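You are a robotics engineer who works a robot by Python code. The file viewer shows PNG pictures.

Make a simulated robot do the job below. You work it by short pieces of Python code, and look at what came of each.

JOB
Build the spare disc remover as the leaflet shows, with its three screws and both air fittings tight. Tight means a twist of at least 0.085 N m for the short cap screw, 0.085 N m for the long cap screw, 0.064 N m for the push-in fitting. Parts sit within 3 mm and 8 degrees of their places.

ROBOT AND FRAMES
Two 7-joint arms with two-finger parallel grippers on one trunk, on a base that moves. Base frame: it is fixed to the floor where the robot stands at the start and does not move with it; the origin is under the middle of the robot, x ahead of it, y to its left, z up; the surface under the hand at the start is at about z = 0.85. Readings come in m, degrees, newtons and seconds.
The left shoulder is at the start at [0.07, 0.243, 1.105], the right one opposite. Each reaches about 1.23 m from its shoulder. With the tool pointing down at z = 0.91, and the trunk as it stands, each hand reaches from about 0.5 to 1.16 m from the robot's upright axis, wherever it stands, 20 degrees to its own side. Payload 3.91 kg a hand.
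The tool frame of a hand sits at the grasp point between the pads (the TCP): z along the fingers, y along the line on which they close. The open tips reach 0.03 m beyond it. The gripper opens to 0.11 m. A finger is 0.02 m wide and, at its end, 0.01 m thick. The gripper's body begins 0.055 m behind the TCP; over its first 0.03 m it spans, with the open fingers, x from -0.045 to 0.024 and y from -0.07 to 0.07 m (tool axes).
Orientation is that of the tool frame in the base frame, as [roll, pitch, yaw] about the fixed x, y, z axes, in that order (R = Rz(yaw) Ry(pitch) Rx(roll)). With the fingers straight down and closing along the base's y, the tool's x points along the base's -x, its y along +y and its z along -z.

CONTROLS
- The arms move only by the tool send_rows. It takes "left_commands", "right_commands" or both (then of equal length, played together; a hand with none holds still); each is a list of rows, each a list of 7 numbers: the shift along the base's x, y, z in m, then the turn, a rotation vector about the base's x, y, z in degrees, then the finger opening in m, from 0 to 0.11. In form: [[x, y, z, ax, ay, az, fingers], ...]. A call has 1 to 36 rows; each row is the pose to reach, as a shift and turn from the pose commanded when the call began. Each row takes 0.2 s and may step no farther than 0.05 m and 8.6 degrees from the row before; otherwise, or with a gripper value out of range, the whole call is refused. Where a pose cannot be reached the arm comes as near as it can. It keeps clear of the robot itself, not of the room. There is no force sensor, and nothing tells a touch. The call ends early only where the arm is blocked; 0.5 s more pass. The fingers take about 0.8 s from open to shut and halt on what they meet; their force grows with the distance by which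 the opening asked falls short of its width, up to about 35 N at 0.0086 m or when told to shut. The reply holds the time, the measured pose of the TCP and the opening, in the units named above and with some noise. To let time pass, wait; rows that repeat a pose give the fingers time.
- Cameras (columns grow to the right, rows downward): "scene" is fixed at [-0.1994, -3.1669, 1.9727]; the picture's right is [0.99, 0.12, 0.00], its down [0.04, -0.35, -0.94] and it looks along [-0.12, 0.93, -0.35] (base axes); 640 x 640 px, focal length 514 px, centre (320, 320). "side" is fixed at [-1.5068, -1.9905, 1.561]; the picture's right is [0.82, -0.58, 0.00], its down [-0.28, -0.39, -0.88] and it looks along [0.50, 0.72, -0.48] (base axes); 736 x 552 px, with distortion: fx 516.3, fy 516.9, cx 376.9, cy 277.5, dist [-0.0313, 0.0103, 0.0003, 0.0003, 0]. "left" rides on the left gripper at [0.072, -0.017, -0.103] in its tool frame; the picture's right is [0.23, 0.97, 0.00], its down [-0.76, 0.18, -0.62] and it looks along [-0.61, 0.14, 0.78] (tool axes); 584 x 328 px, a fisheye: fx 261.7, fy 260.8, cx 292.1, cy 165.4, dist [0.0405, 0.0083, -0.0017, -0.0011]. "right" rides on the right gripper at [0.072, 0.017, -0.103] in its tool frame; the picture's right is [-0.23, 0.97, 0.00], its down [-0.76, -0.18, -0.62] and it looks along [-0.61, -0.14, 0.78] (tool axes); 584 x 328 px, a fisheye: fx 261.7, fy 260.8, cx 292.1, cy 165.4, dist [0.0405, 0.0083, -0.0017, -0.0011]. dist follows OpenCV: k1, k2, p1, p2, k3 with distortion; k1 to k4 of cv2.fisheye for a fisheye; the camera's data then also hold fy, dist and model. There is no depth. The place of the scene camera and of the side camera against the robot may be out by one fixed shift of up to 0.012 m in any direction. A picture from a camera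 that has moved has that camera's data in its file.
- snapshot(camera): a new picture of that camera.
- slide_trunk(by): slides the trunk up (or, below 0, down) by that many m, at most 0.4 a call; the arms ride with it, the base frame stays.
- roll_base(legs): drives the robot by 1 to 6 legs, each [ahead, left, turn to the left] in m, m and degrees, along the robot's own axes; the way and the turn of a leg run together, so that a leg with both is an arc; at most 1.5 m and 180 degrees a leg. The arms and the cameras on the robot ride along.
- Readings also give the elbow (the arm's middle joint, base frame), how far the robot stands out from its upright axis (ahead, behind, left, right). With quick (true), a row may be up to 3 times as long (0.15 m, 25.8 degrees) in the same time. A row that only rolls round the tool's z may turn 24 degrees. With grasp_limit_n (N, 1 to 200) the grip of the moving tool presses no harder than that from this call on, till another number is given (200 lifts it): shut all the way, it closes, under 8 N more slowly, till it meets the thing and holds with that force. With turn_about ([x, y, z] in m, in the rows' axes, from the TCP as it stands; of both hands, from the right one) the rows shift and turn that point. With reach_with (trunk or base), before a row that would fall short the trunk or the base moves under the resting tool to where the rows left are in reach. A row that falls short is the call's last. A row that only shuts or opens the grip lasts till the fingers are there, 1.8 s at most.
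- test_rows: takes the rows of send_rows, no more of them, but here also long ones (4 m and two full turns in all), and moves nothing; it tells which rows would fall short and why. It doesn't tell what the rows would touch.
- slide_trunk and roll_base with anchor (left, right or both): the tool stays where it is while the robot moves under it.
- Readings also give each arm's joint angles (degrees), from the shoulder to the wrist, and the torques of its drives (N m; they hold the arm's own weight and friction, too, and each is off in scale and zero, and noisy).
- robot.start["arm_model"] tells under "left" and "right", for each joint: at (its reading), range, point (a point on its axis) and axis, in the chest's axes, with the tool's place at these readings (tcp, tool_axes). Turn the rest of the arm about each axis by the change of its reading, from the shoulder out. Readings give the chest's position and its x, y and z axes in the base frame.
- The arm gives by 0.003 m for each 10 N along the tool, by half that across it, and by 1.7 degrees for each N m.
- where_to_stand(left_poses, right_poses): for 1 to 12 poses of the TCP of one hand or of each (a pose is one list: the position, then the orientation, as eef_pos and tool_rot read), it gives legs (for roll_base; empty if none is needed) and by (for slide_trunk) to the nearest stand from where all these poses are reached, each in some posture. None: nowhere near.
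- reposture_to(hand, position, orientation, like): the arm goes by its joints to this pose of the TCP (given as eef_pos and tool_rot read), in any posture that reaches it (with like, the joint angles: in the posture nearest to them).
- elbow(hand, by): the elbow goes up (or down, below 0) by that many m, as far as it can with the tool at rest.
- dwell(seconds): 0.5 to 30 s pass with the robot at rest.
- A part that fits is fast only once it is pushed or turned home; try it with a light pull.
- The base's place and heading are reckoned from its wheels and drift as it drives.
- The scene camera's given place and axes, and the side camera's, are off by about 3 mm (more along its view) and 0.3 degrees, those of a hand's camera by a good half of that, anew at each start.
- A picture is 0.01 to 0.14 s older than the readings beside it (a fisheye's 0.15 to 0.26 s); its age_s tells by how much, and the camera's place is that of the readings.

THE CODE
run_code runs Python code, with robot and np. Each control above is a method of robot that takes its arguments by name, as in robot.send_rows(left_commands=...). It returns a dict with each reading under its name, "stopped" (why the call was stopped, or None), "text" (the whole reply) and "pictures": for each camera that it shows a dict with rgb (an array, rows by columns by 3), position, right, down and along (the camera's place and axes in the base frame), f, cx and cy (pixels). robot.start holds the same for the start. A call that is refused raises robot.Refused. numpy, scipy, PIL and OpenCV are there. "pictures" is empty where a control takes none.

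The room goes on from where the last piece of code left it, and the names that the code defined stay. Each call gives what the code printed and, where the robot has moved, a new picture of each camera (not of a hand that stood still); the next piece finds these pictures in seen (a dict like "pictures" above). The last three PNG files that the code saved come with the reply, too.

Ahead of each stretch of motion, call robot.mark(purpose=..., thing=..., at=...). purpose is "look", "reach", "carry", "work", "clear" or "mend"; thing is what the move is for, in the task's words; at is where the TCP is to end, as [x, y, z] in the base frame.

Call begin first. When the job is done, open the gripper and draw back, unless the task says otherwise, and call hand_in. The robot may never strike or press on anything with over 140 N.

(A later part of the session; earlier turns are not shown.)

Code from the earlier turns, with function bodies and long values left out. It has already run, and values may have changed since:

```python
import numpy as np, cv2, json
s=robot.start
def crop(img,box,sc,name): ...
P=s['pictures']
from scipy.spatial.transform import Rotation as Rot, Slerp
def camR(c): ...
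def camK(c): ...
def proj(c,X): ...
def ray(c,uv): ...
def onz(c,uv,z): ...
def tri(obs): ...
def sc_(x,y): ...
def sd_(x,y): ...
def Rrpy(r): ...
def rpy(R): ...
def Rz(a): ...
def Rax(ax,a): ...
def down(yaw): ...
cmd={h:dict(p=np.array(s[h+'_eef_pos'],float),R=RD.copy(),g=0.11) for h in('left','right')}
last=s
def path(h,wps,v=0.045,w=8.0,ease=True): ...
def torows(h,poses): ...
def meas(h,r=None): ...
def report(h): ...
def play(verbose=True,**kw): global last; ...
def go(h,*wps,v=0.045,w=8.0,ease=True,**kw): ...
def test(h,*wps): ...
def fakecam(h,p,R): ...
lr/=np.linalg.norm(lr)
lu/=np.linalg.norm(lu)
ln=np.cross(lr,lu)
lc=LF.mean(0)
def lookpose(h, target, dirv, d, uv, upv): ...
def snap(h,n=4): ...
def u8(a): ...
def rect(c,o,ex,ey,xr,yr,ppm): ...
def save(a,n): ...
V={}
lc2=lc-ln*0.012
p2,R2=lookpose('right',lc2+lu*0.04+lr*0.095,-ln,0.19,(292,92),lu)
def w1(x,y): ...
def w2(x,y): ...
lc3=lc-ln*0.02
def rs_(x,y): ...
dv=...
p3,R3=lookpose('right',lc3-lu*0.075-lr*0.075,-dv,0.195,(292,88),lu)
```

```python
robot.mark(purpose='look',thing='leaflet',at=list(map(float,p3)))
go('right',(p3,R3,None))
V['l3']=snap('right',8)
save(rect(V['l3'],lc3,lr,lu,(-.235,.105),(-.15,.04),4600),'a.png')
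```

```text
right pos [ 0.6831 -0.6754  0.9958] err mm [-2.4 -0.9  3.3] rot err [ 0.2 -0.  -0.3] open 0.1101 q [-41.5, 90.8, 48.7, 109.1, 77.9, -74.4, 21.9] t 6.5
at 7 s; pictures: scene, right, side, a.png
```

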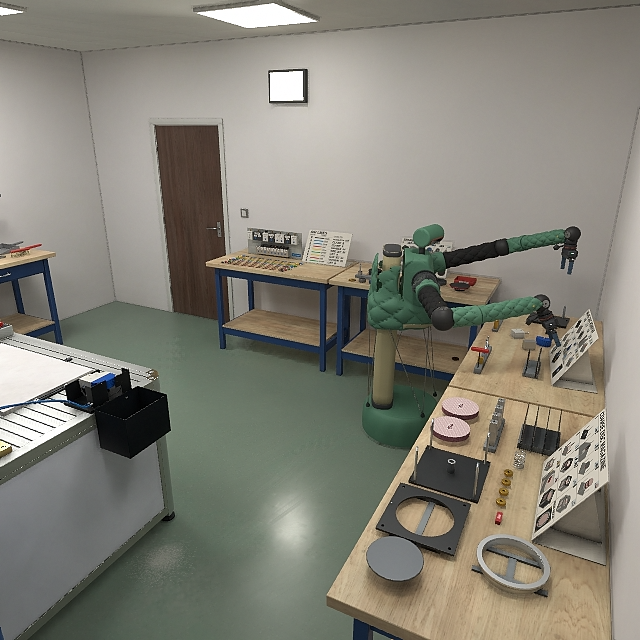

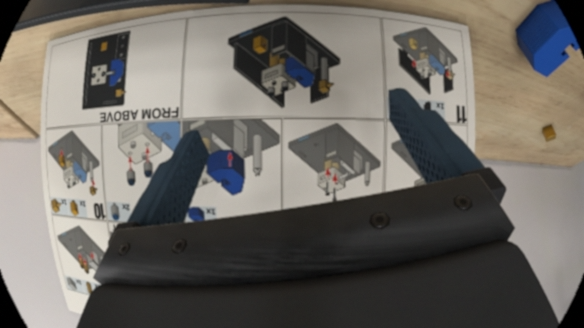

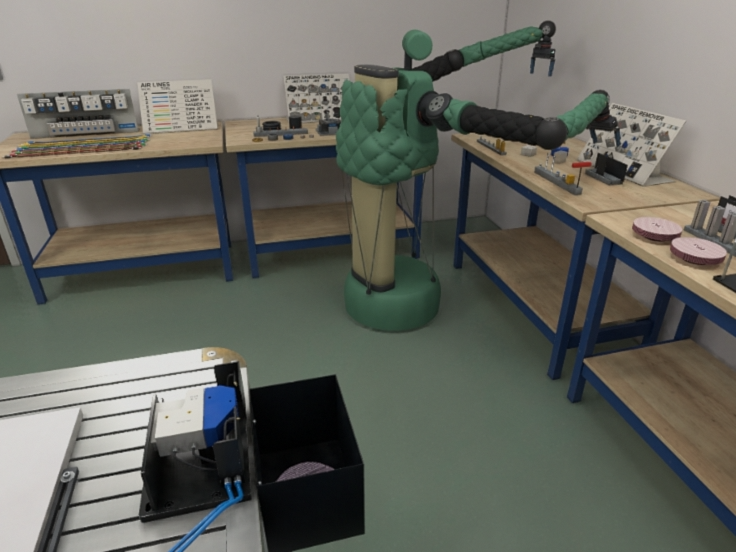

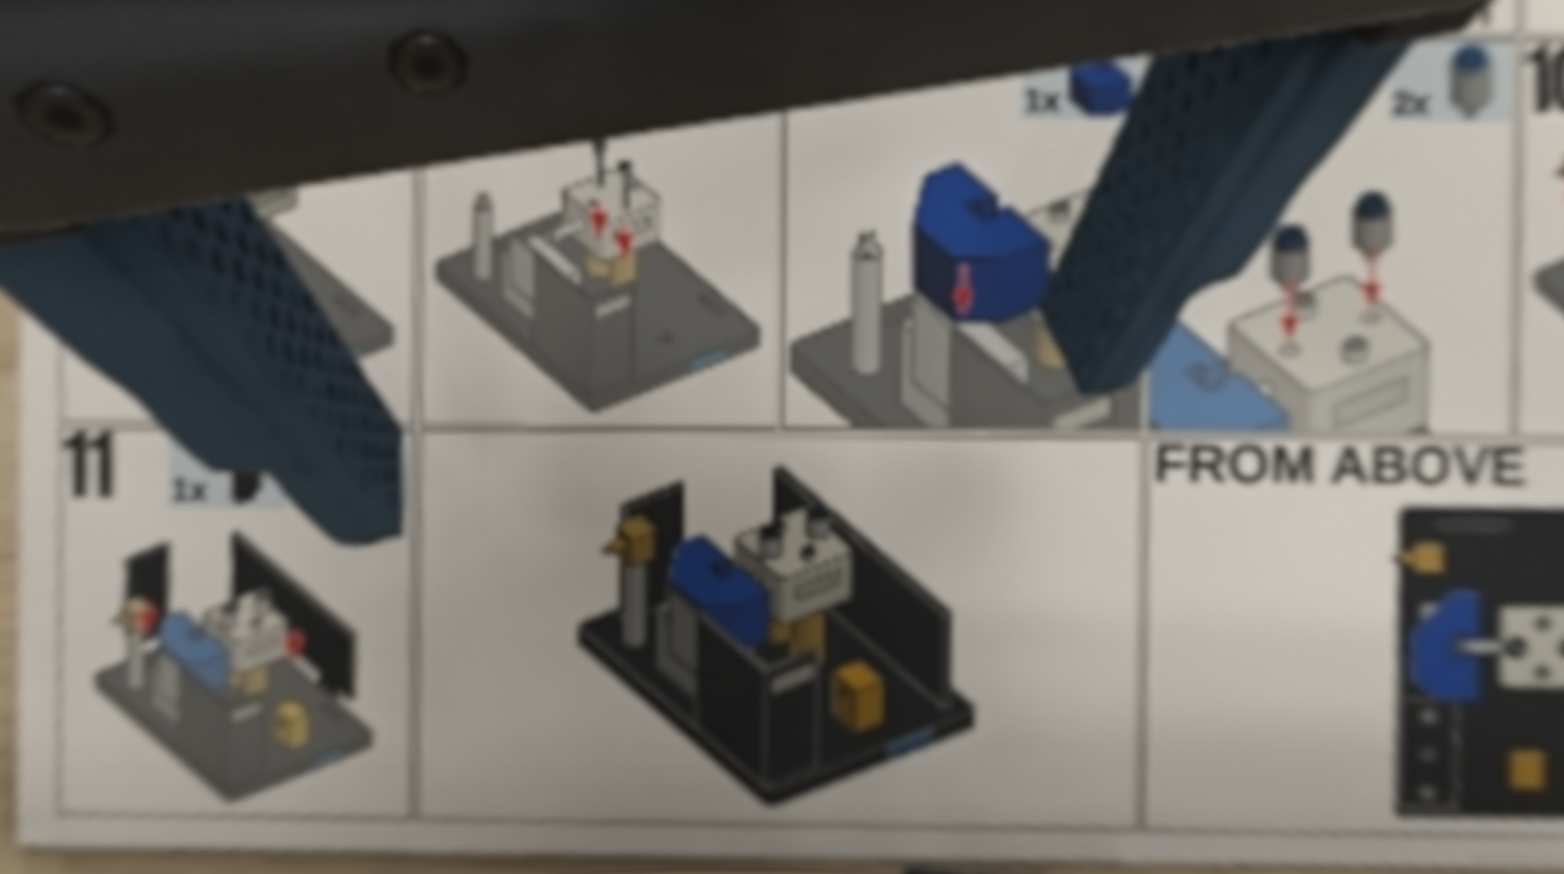

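```python
def enh(a,g=0.6,sh=1.0,sg=6):
    a=np.clip(a,0,255); a=a+sh*(a-cv2.GaussianBlur(a,(0,0),sg)); a=np.clip(a,0,255)/255
    return (a**g)*255
A=enh(rect(V['l3'],lc3,lr,lu,(-.115,-.01),(-.145,-.055),9000),sg=9)
B=enh(rect(V['l3'],lc3,lr,lu,(.06,.135),(-.145,-.055),9000),sg=9)
save(np.hstack([A,B]),'a.png')
A=enh(rect(V['l2'],lc3,lr,lu,(-.23,-.06),(.03,.125),8000),sg=9)
save(A,'b.png')
A=enh(rect(V['l1'],lc3,lr,lu,(-.23,.02),(-.06,.125),6000),sg=7)
save(A,'c.png')
```

```text
at 7 s; pictures: a.png, b.png, c.png
```

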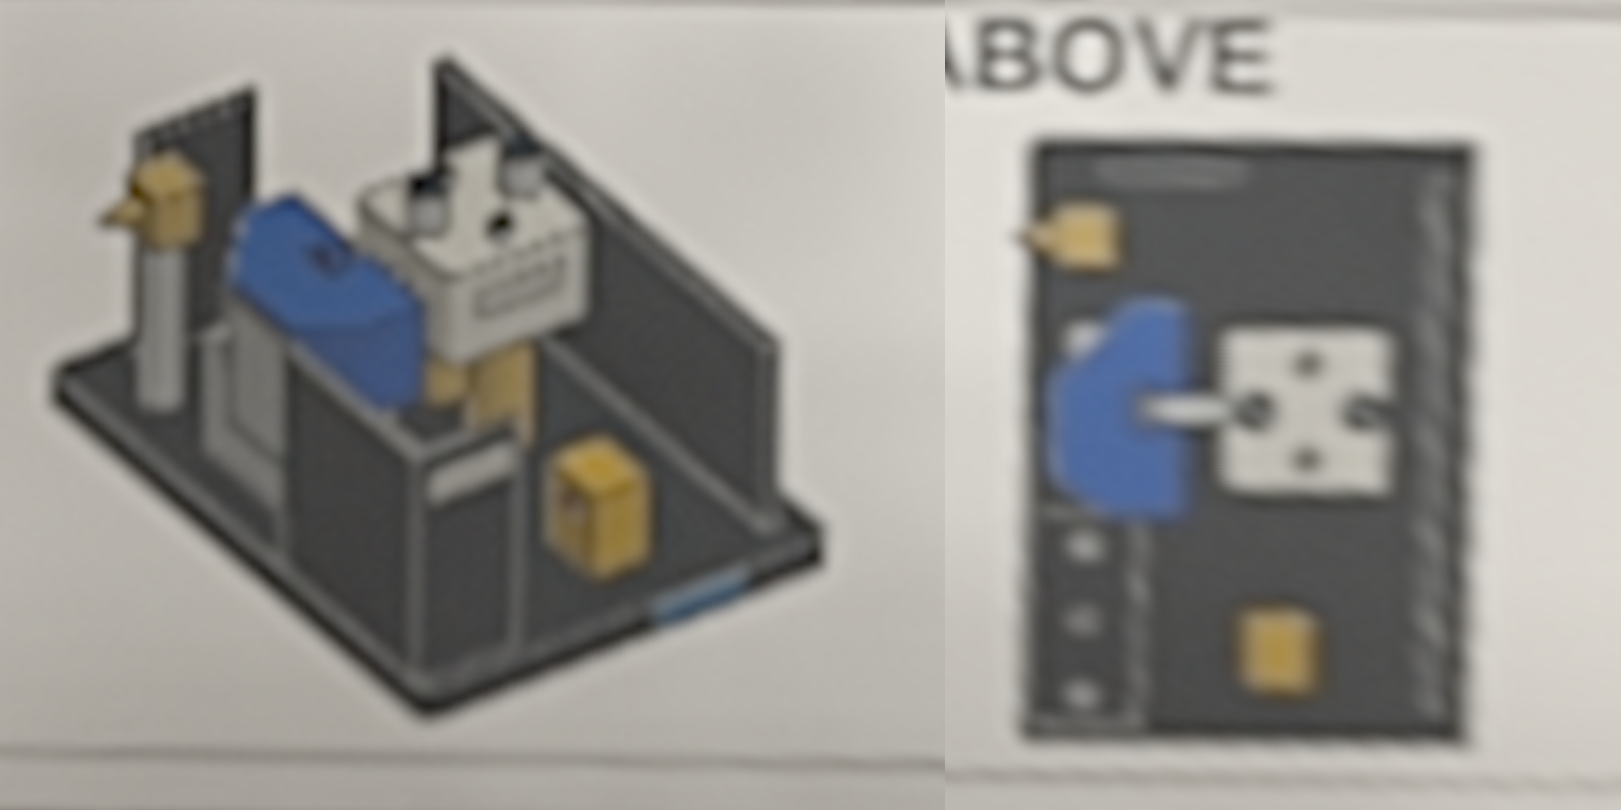

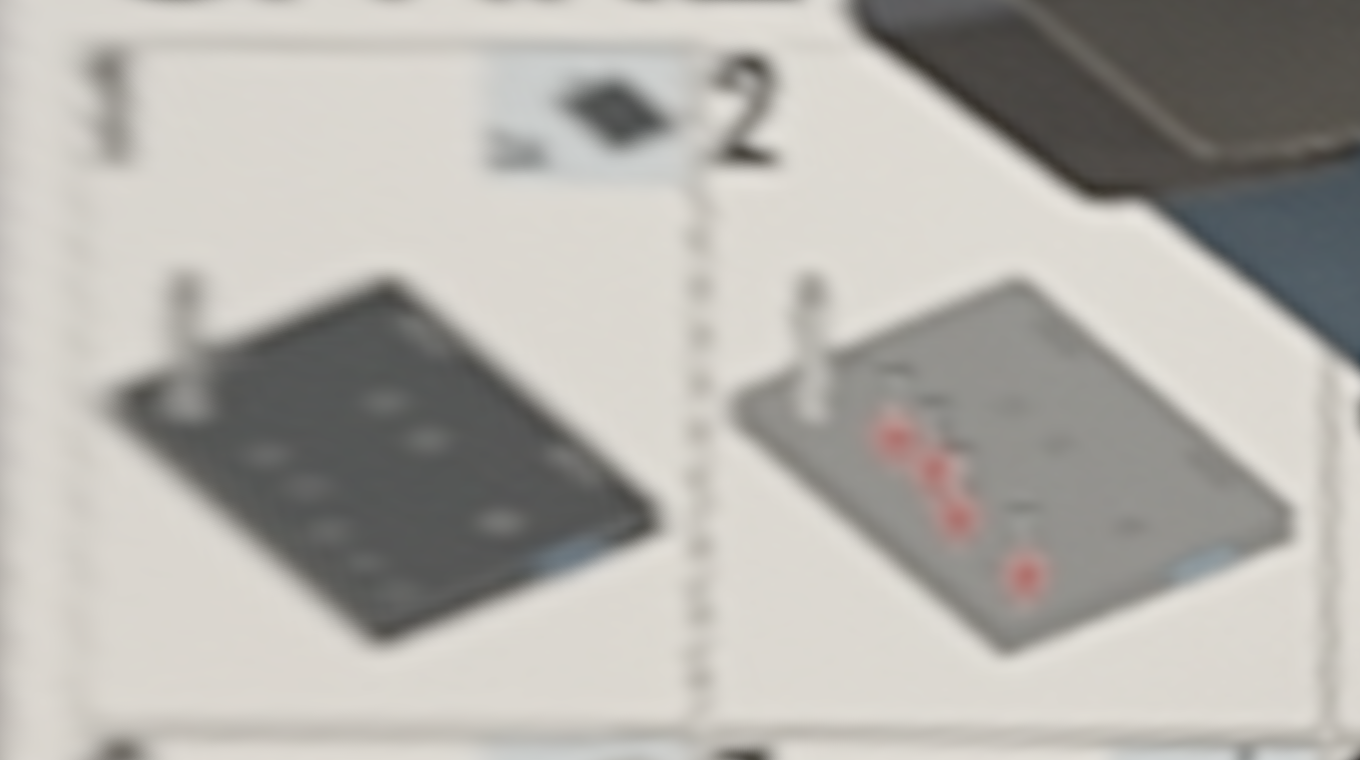

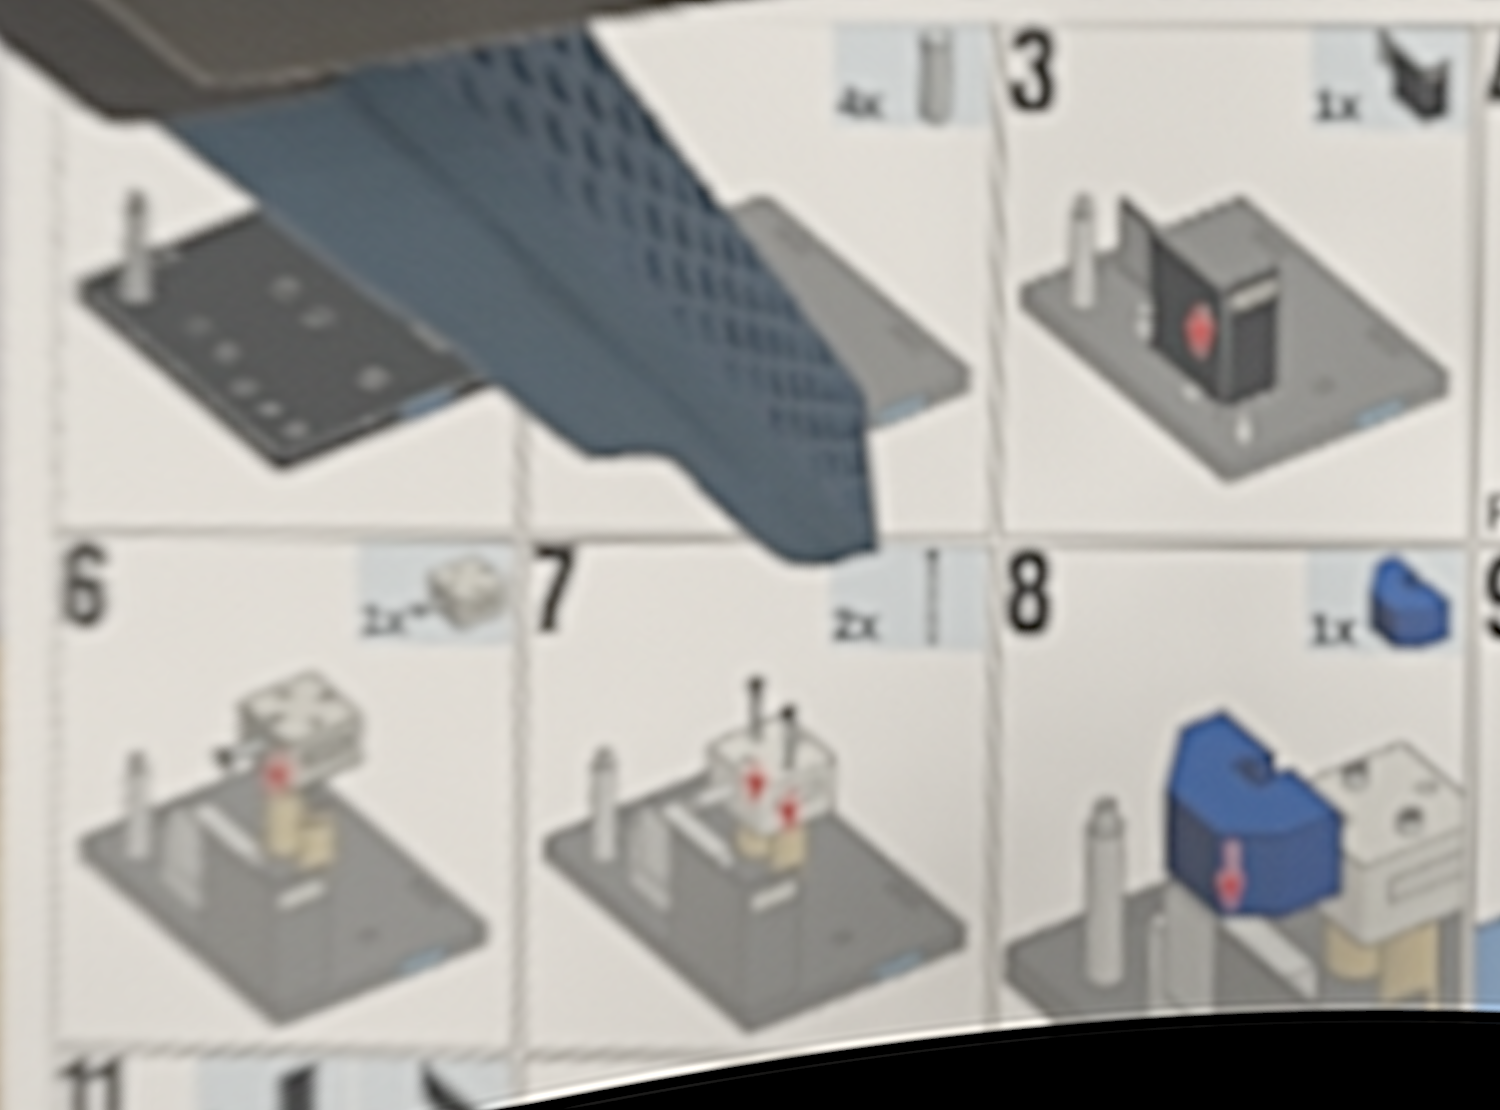

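```python
for i in range(3):
    last=robot.dwell(seconds=0.5); report('right'); print(last['chest position'],last['chest axes'][0],last['left_eef_pos'])
```

```text
right pos [ 0.6834 -0.6752  0.9961] err mm [-2.1 -0.7  3.6] rot err [ 0.1 -0.  -0.1] open 0.1101 q [-41.5, 90.8, 48.7, 109.1, 77.9, -74.4, 21.8] t 7.0
[0.0099, -0.0049, 1.1035] [1.0, 0.0002, -0.0089] [0.8867, -0.1044, 1.2189]
right pos [ 0.6834 -0.6753  0.9961] err mm [-2.1 -0.8  3.6] rot err [ 0.1 -0.  -0.1] open 0.1101 q [-41.5, 90.8, 48.7, 109.1, 77.9, -74.4, 21.8] t 7.5
[0.0099, -0.0049, 1.1035] [1.0, 0.0, -0.0089] [0.8867, -0.1045, 1.2189]
right pos [ 0.6834 -0.6754  0.9961] err mm [-2.1 -0.9  3.6] rot err [ 0.1 -0.  -0.1] open 0.1101 q [-41.5, 90.8, 48.7, 109.1, 77.9, -74.4, 21.8] t 8.0
[0.0099, -0.0049, 1.1035] [1.0, 0.0, -0.0089] [0.8866, -0.1045, 1.219]
at 8 s; pictures: scene, side
```

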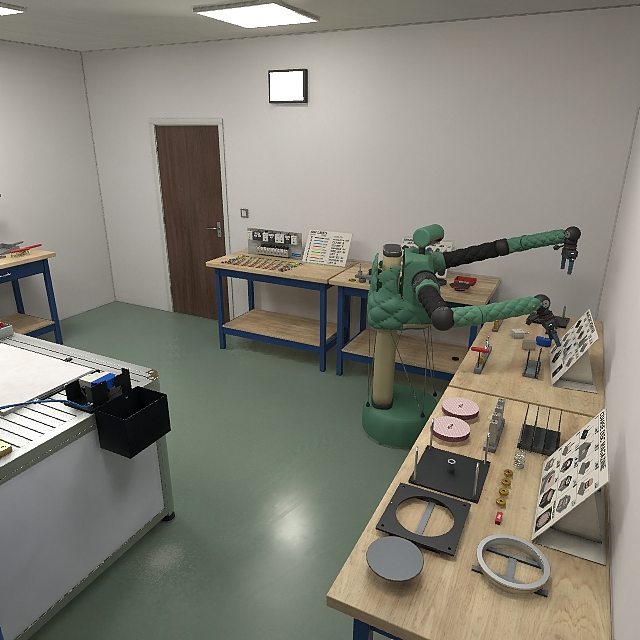

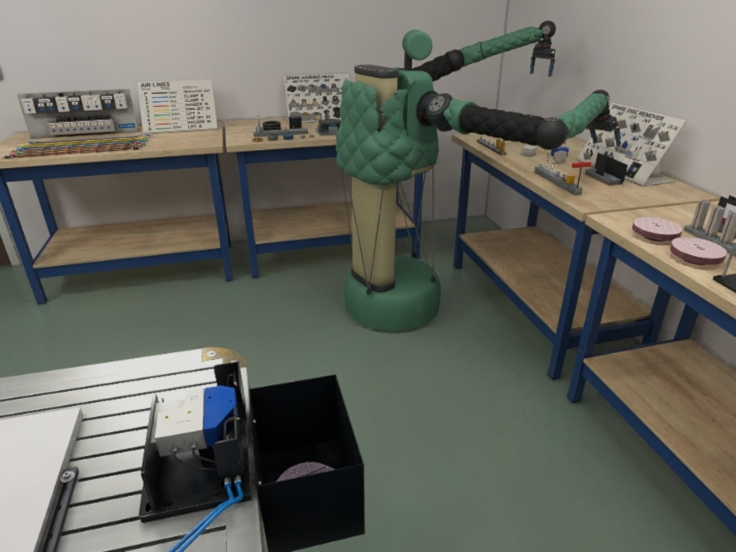

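```python
for k in('l1','l2','l3'):
    pass
p,R=meas('right'); c=robot.snapshot(camera='right')['pictures']['right']; print(R.T@(c['position']-p), R.T@camR(c))
p,R=meas('left'); c=robot.snapshot(camera='left')['pictures']['left']; print(R.T@(c['position']-p), R.T@camR(c))
V['L0']=snap('left',8)
print('plate corners',onz(P['left'],[rs_(665,120),rs_(838,250),rs_(1046,37)],0.86))
print('holes',onz(P['left'],[rs_(*a) for a in[(881,145),(912,112),(958,86),(985,59),(1012,31),(806,85),(840,45),(853,203),(721,77),(795,203)]],0.86))
print('nozzle',onz(P['left'],[rs_(487,125)],0.865))
def topview(c,z,xr,yr,ppm,grid=0.05):
    # picture up = +x, picture right = -y
    a=rect(c,(0,0,z),(0,-1,0),(1,0,0),(-yr[1],-yr[0]),xr,ppm); a=np.ascontiguousarray(u8(a))
    if grid:
        for x in np.arange(np.ceil(xr[0]/grid)*grid,xr[1],grid):
            r=int(round((xr[1]-x)*ppm)); cv2.line(a,(0,r),(12,r),(255,0,0),1); cv2.putText(a,'%.2f'%x,(14,r+4),0,0.45,(255,0,0),1)
        for y in np.arange(np.ceil(yr[0]/grid)*grid,yr[1],grid):
            q=int(round((yr[1]-y)*ppm)); cv2.line(a,(q,0),(q,12),(255,0,0),1); cv2.putText(a,'%.2f'%y,(q-18,26),0,0.45,(255,0,0),1)
    return a
save(topview(P['right'],0.85,(0.35,1.0),(-1.0,0.2),1300),'a.png')
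S1=snap('scene',8); S2=snap('side',8)
crop(u8(S1['rgb']),(465,300,585,380),12,'b.png')
crop(u8(S2['rgb']),(470,125,630,200),9,'c.png')
```

```text
[ 0.0736  0.0181 -0.1011] [[-0.2299 -0.7615 -0.6059]
 [ 0.9733 -0.1799 -0.1429]
 [-0.0002 -0.6226  0.7826]]
[ 0.0718 -0.0164 -0.1038] [[ 0.228  -0.7619 -0.6062]
 [ 0.9737  0.178   0.1423]
 [-0.0005 -0.6227  0.7825]]
plate corners [[ 0.9288 -0.1412  0.86  ]
 [ 0.998   0.0066  0.86  ]
 [ 0.7954  0.1009  0.86  ]]
holes [[ 0.9097  0.0116  0.86  ]
 [ 0.8799  0.0254  0.86  ]
 [ 0.8515  0.0511  0.86  ]
 [ 0.8266  0.0631  0.86  ]
 [ 0.8008  0.0749  0.86  ]
 [ 0.8821 -0.0524  0.86  ]
 [ 0.8489 -0.0377  0.86  ]
 [ 0.9581  0.0058  0.86  ]
 [ 0.8906 -0.1099  0.86  ]
 [ 0.9691 -0.0362  0.86  ]]
nozzle [[ 0.9525 -0.2667  0.865 ]]
at 8 s; pictures: a.png, b.png, c.png
```

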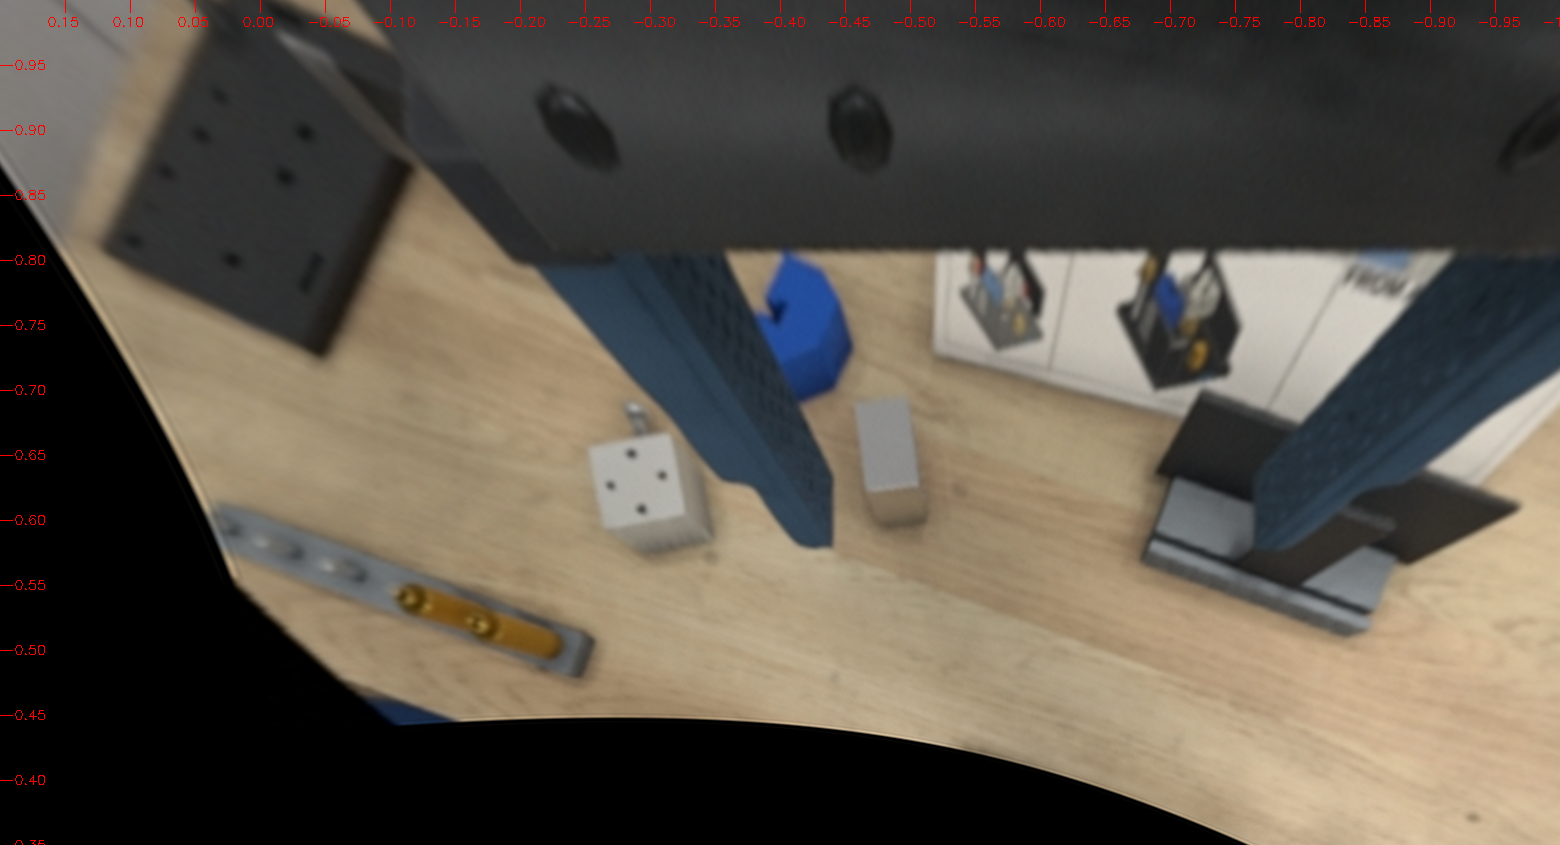

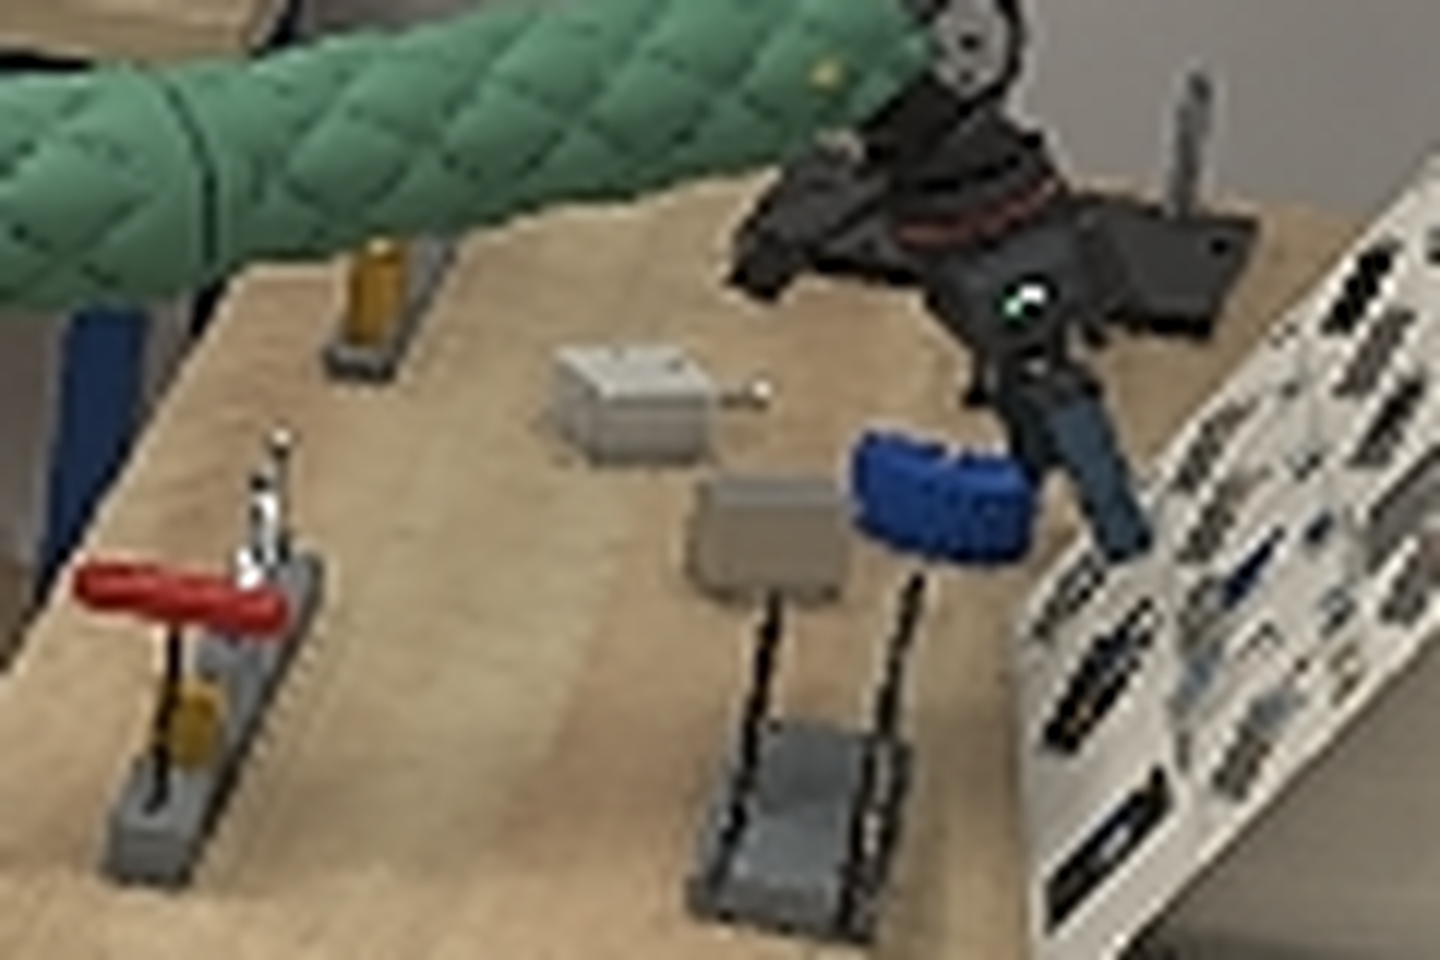

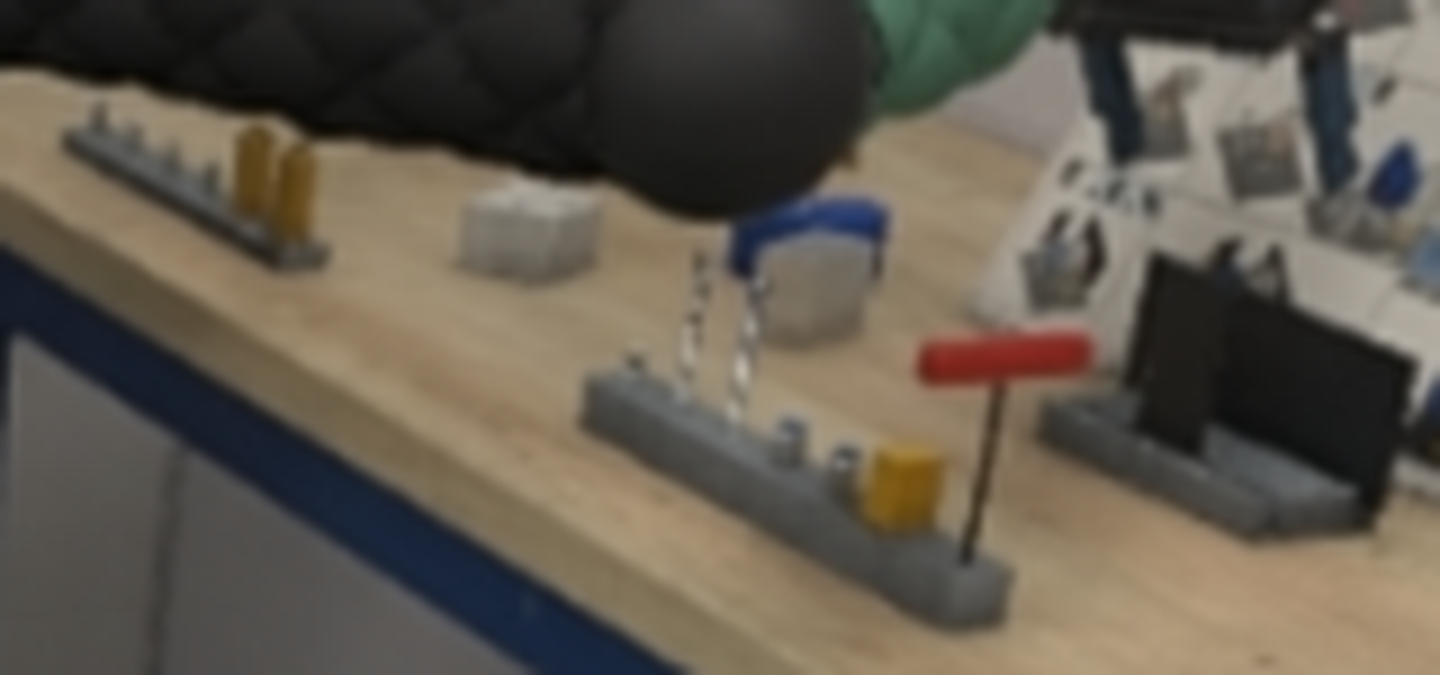

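```python
test('left',((0.82,0.01,1.0),down(-25),None),((0.60,0.0,0.97),down(-20),0.03),((0.585,0.02,0.90),None,None),((0.53,-0.12,0.90),None,None),((0.50,-0.22,0.92),None,None),((0.91,0.01,0.90),down(-25),None))
test('right',((0.60,-0.66,1.07),R3,None),((0.36,-0.66,1.06),down(-20),None),((0.385,-0.55,0.93),None,None),((0.29,-0.83,0.98),None,None),((0.29,-0.83,1.05),None,None),((0.83,0.06,1.02),down(0),None),((0.83,0.06,1.02),down(90),None),((0.83,0.06,1.02),down(180),None))
```

```text
every row is in reach
right hand would fall short: row 6, 7, 8 (row 6: joint 1, 2 at its end (1 is at the shoulder); short by 0.161 m and 3.0 degrees; another posture of the arm reaches the last pose; with reach_with the robot looks for a place from which the rows are in reach)
at 8 s; pictures: scene, side
```

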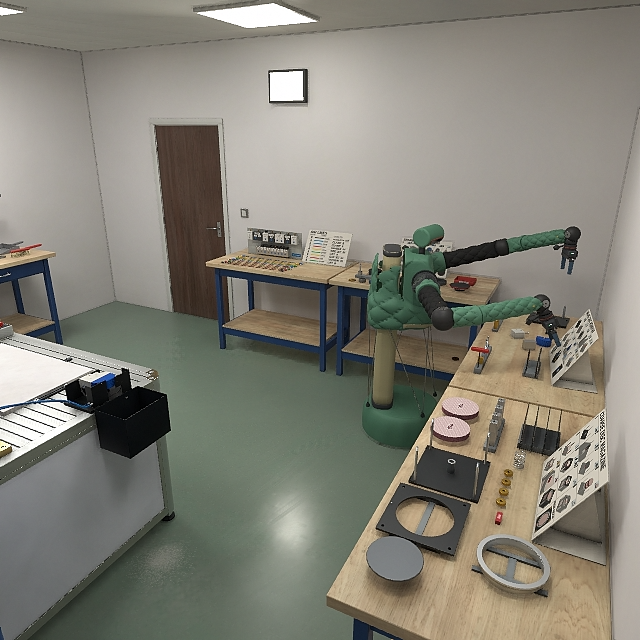

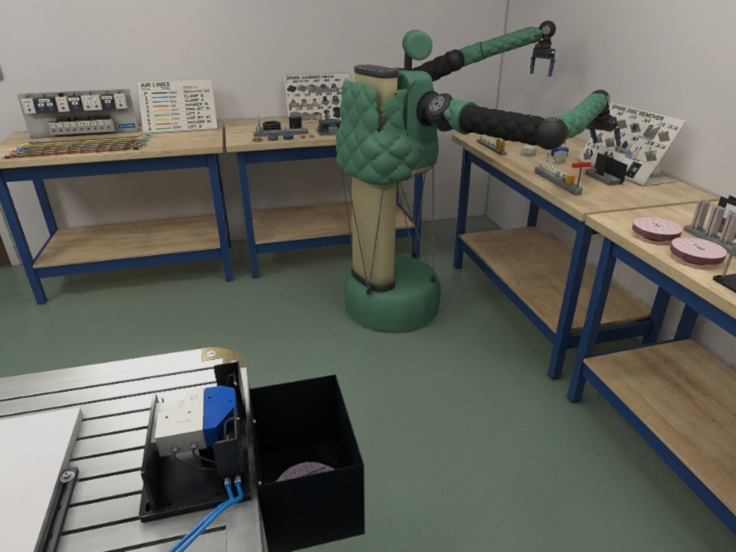

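```python
from scipy.optimize import least_squares
AM=s['arm_model']
def chest(r=None):
    r=r or last; A=np.array(r['chest axes']).T; U,_,Vt=np.linalg.svd(A); return np.array(r['chest position']),U@Vt
def fk(h,q,r=None,full=False):
    m=AM[h]; R=np.eye(3); t=np.zeros(3); pts=[];axs=[]
    for i in range(7):
        p=np.array(m['point'][i]); pts.append(R@p+t); axs.append(R@np.array(m['axis'][i]))
        Ri=Rax(m['axis'][i],q[i]-m['at'][i]); ti=p-Ri@p
        t=R@ti+t; R=R@Ri
    cp,cR=chest(r); T=np.array(m['tool_axes']).T
    p=cp+cR@(R@np.array(m['tcp'])+t); Rt=cR@R@T
    if full: return p,Rt,np.array([cp+cR@x for x in pts]),np.array([cR@a for a in axs])
    return p,Rt
for h in('left','right'):
    p,R=fk(h,last[h+'_joint angles']); print(p,meas(h)[0],rpy(R),last[h+'_tool_rot'])
def ik(h,p,R,q0,ez=None):
    lo,hi=np.array(AM[h]['range']).T
    def f(q):
        a,b,pts,_=fk(h,q,full=True)
        r=np.r_[(a-p)*1000,np.degrees(Rot.from_matrix(b@R.T).as_rotvec())*5,(q-q0)*0.002]
        if ez is not None: r=np.r_[r,(pts[3][2]-ez)*100]
        return r
    o=least_squares(f,np.clip(q0,lo+1,hi-1),bounds=(lo,hi)); return np.round(o.x,1),np.round(np.abs(o.fun[:6]).max(),1),fk(h,o.x,full=True)[2][3]
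for p,yaw in [((0.36,-0.66,1.06),-20),((0.385,-0.55,0.93),-20),((0.29,-0.83,0.98),-20),((0.29,-0.83,1.06),-20),((0.6,-0.4,1.06),-20),((0.83,0.06,1.02),-25),((0.88,-0.04,1.07),-25),((0.6,-0.77,0.95),70)]:
    for ez in(1.1,1.2):
        print(p,ez,ik('right',np.array(p),down(yaw),np.array([80,70,-50,110,100,-100,30.]),ez))
```

```text
[ 0.877  -0.0977  1.2262] [ 0.8866 -0.1045  1.219 ] [-179.9383    0.2864 -179.9224] [179.9, 0.0, 180.0]
[ 0.6743 -0.6697  1.0035] [ 0.6834 -0.6754  0.9961] [-173.4799   25.9411 -179.2533] [-173.8, 25.5, -179.3]
(0.36, -0.66, 1.06) 1.1 (array([  94.5,  113.1,  -74.4,  127.4,  100.9, -106.7,   35.7]), np.float64(0.0), array([-0.1083, -0.7537,  1.1   ]))
(0.36, -0.66, 1.06) 1.2 (array([ 69.7, 117.8, -58.6, 127.4, 105.4, -94.6,  32.8]), np.float64(0.0), array([-0.1323, -0.7355,  1.2   ]))
(0.385, -0.55, 0.93) 1.1 (array([ 91.9, 108.5, -89.2, 138.4,  91.5, -92.2,  49.9]), np.float64(0.0), array([-0.0658, -0.7667,  1.1   ]))
(0.385, -0.55, 0.93) 1.2 (array([ 60. , 111.2, -64.4, 138.4,  94.9, -80.4,  49.3]), np.float64(0.0), array([-0.0629, -0.7586,  1.2   ]))
(0.29, -0.83, 0.98) 1.1 (array([ 91.8, 123. , -83.3, 113.8,  92.4, -97.9,  11. ]), np.float64(0.0), array([-0.1924, -0.716 ,  1.1   ]))
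(0.29, -0.83, 0.98) 1.2 (array([ 72. , 125.1, -75.1, 113.8,  99.3, -85.9,   9.8]), np.float64(0.0), array([-0.1939, -0.7054,  1.2   ]))
(0.29, -0.83, 1.06) 1.1 (array([  93.2,  120.9,  -74.9,  112. ,   95.3, -107.1,   11.7]), np.float64(0.0), array([-0.1759, -0.7248,  1.1   ]))
(0.29, -0.83, 1.06) 1.2 (array([ 73. , 124.7, -66.6, 112. , 102.4, -94.8,   9.8]), np.float64(0.0), array([-0.1925, -0.7062,  1.2   ]))
(0.6, -0.4, 1.06) 1.1 (array([  84.6,   72. ,  -66. ,  121.9,   98.7, -106.8,   70.8]), np.float64(0.0), array([ 0.2708, -0.746 ,  1.1   ]))
(0.6, -0.4, 1.06) 1.2 (array([ 122.9,   72.4, -110. ,  121.9,  104.2,  -94.7,   68.3]), np.float64(0.0), array([ 0.2429, -0.7472,  1.2   ]))
(0.83, 0.06, 1.02) 1.1 (array([  88.6,   17.4,  -76.4,   83.8,   87.2, -102.9,   90.9]), np.float64(0.0), array([ 0.5977, -0.3696,  1.1   ]))
(0.83, 0.06, 1.02) 1.2 (array([100.9,  18.4, -94.2,  83.8, 100.3, -90.4,  90.1]), np.float64(0.0), array([ 0.5869, -0.3775,  1.2   ]))
(0.88, -0.04, 1.07) 1.1 (array([  88.1,   22. ,  -69.5,   79.3,   84.3, -109.1,   81.1]), np.float64(0.0), array([ 0.5856, -0.4119,  1.1   ]))
(0.88, -0.04, 1.07) 1.2 (array([100.9,  24.1, -89.9,  79.3,  98.9, -96.2,  80.7]), np.float64(0.0), array([ 0.5706, -0.4289,  1.2   ]))
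(0.6, -0.77, 0.95) 1.1 (array([ 134.4,   91. , -129.9,   96.5,   89.8,  -94.6,  -64.2]), np.float64(0.0), array([ 0.1011, -0.7833,  1.1003]))
(0.6, -0.77, 0.95) 1.2 (array([  2.7, 100.7,  -9.3,  96.5,  99.9, -82.4, -65.2]), np.float64(0.0), array([ 0.103 , -0.7747,  1.2   ]))
at 8 s; pictures: none, as the robot has not moved
```

```python
qa,_,ea=ik('right',np.array([0.56,-0.66,1.09]),down(-10)@Rax([0,1,0],-10),np.array(last['right_joint angles']),1.09); print(qa,ea,rpy(down(-10)@Rax([0,1,0],-10)))
for pb in[(0.36,-0.66,1.06),(0.42,-0.64,1.08)]:
  qb,_,eb=ik('right',np.array(pb),down(-20),np.array([90,110,-74,127,101,-107,36.]),1.12); print(qb,eb)
  for u in np.linspace(0,1,6):
    p,R,pts,_=fk('right',qa+(qb-qa)*u,full=True); print(p,np.round(rpy(R)),pts[3])
```

```text
[ -39.9   86.1   62.2  112.7   90.8 -102.9   29.2] [ 0.0817 -0.7839  1.09  ] [180.  10. 170.]
[  88.9  113.8  -70.6  127.4  101.8 -104.2   35.2] [-0.1147 -0.7512  1.12  ]
[ 0.5598 -0.6601  1.0901] [180.  10. 170.] [ 0.0815 -0.7839  1.0897]
[ 0.5691 -0.6068  1.1106] [-176.    9.  176.] [ 0.1091 -0.7821  1.1325]
[ 0.5448 -0.5943  1.132 ] [-171.    7.  177.] [ 0.092  -0.778   1.1832]
[ 0.4922 -0.616   1.1394] [-169.    5.  173.] [ 0.0334 -0.7722  1.2114]
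[ 0.4224 -0.6482  1.1181] [-172.    3.  166.] [-0.0463 -0.7638  1.1933]
[ 0.3598 -0.66    1.0599] [180.  -0. 160.] [-0.115  -0.7511  1.12  ]
[  88.8  105.4  -68.4  124.   102.  -106.6   40.5] [-0.0388 -0.7728  1.12  ]
[ 0.5598 -0.6601  1.0901] [180.  10. 170.] [ 0.0815 -0.7839  1.0897]
[ 0.5669 -0.616   1.1043] [-178.    9.  173.] [ 0.1051 -0.7829  1.1174]
[ 0.5504 -0.6002  1.121 ] [-175.    7.  174.] [ 0.0982 -0.7813  1.1528]
[ 0.5138 -0.6096  1.1284] [-173.    5.  170.] [ 0.0617 -0.7795  1.1749]
[ 0.4652 -0.6298  1.1166] [-175.    3.  165.] [ 0.0088 -0.777   1.1664]
[ 0.4198 -0.6405  1.0802] [-180.    0.  160.] [-0.0391 -0.7727  1.12  ]
at 8 s; pictures: none, as the robot has not moved
```

```python
robot.mark(purpose='reach',thing='dowel pins, by way of the base plate',at=[0.82,0.01,1.0])
play(left=path('left',[((0.82,0.01,1.0),down(-25),None)]),right=path('right',[((0.56,-0.66,1.09),down(-10)@Rax([0,1,0],-10),None)]))
VIEWS=[]
def view(h,n=6,name=None):
    c=snap(h,n); c['h']=h; c['tp'],c['tR']=meas(h); c['cp']=cmd[h]['p'].copy(); c['cR']=cmd[h]['R'].copy(); c['g']=last[h+'_opening']; c['q']=last[h+'_joint angles']; c['name']=name
    VIEWS.append(c)
    if name: V[name]=c
    return c
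c=view('left',8,'plate1'); print(c['tR'].T@(c['position']-c['tp']))
c=view('right',8,'r1'); print(c['tR'].T@(c['position']-c['tp']))
robot.mark(purpose='reach',thing='short cap screw',at=[0.36,-0.66,1.06])
last=robot.reposture_to(hand='right',position=[0.36,-0.66,1.06],orientation=list(map(float,rpy(down(-20)))),like=list(map(float,[88.9,113.8,-70.6,127.4,101.8,-104.2,35.2])))
cmd['right']=dict(p=np.array([0.36,-0.66,1.06]),R=down(-20),g=0.11); print(last['stopped']); report('right'); report('left')
c=view('right',8,'rackB1'); print(c['tR'].T@(c['position']-c['tp']))
save(enh(topview(V['plate1'],0.86,(0.70,1.05),(-0.32,0.16),3200),sh=0.6,sg=4),'a.png')
save(enh(topview(V['rackB1'],0.87,(0.2,0.72),(-1.0,-0.42),2400),g=0.8,sh=0.6,sg=4),'b.png')
```

```text
left pos [0.8145 0.0138 0.9997] err mm [-5.5  3.8 -0.3] rot err [0.2 0.2 0.2] open 0.1101 q [95.4, 27.1, -88.0, 92.3, -85.2, 94.1, -139.3] t 10.6
right pos [ 0.5594 -0.6605  1.0916] err mm [-0.6 -0.5  1.6] rot err [-0.1  0.   0.1] open 0.1101 q [-33.1, 84.8, 56.9, 114.1, 90.1, -104.4, 29.6] t 10.6
[ 0.0723 -0.016  -0.1038]
[ 0.0744  0.0167 -0.1028]
None
right pos [ 0.3602 -0.6607  1.0599] err mm [ 0.2 -0.7 -0.1] rot err [ 0.1  0.2 -0. ] open 0.1101 q [84.6, 115.3, -68.2, 128.5, 102.3, -101.6, 34.9] t 18.9
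left pos [0.8148 0.0136 0.9994] err mm [-5.2  3.6 -0.6] rot err [0.1 0.3 0.2] open 0.1101 q [94.9, 27.0, -87.9, 92.0, -85.6, 94.1, -139.5] t 18.9
[ 0.0731  0.0183 -0.1021]
at 19 s; pictures: scene, right, left, side, a.png, b.png
```

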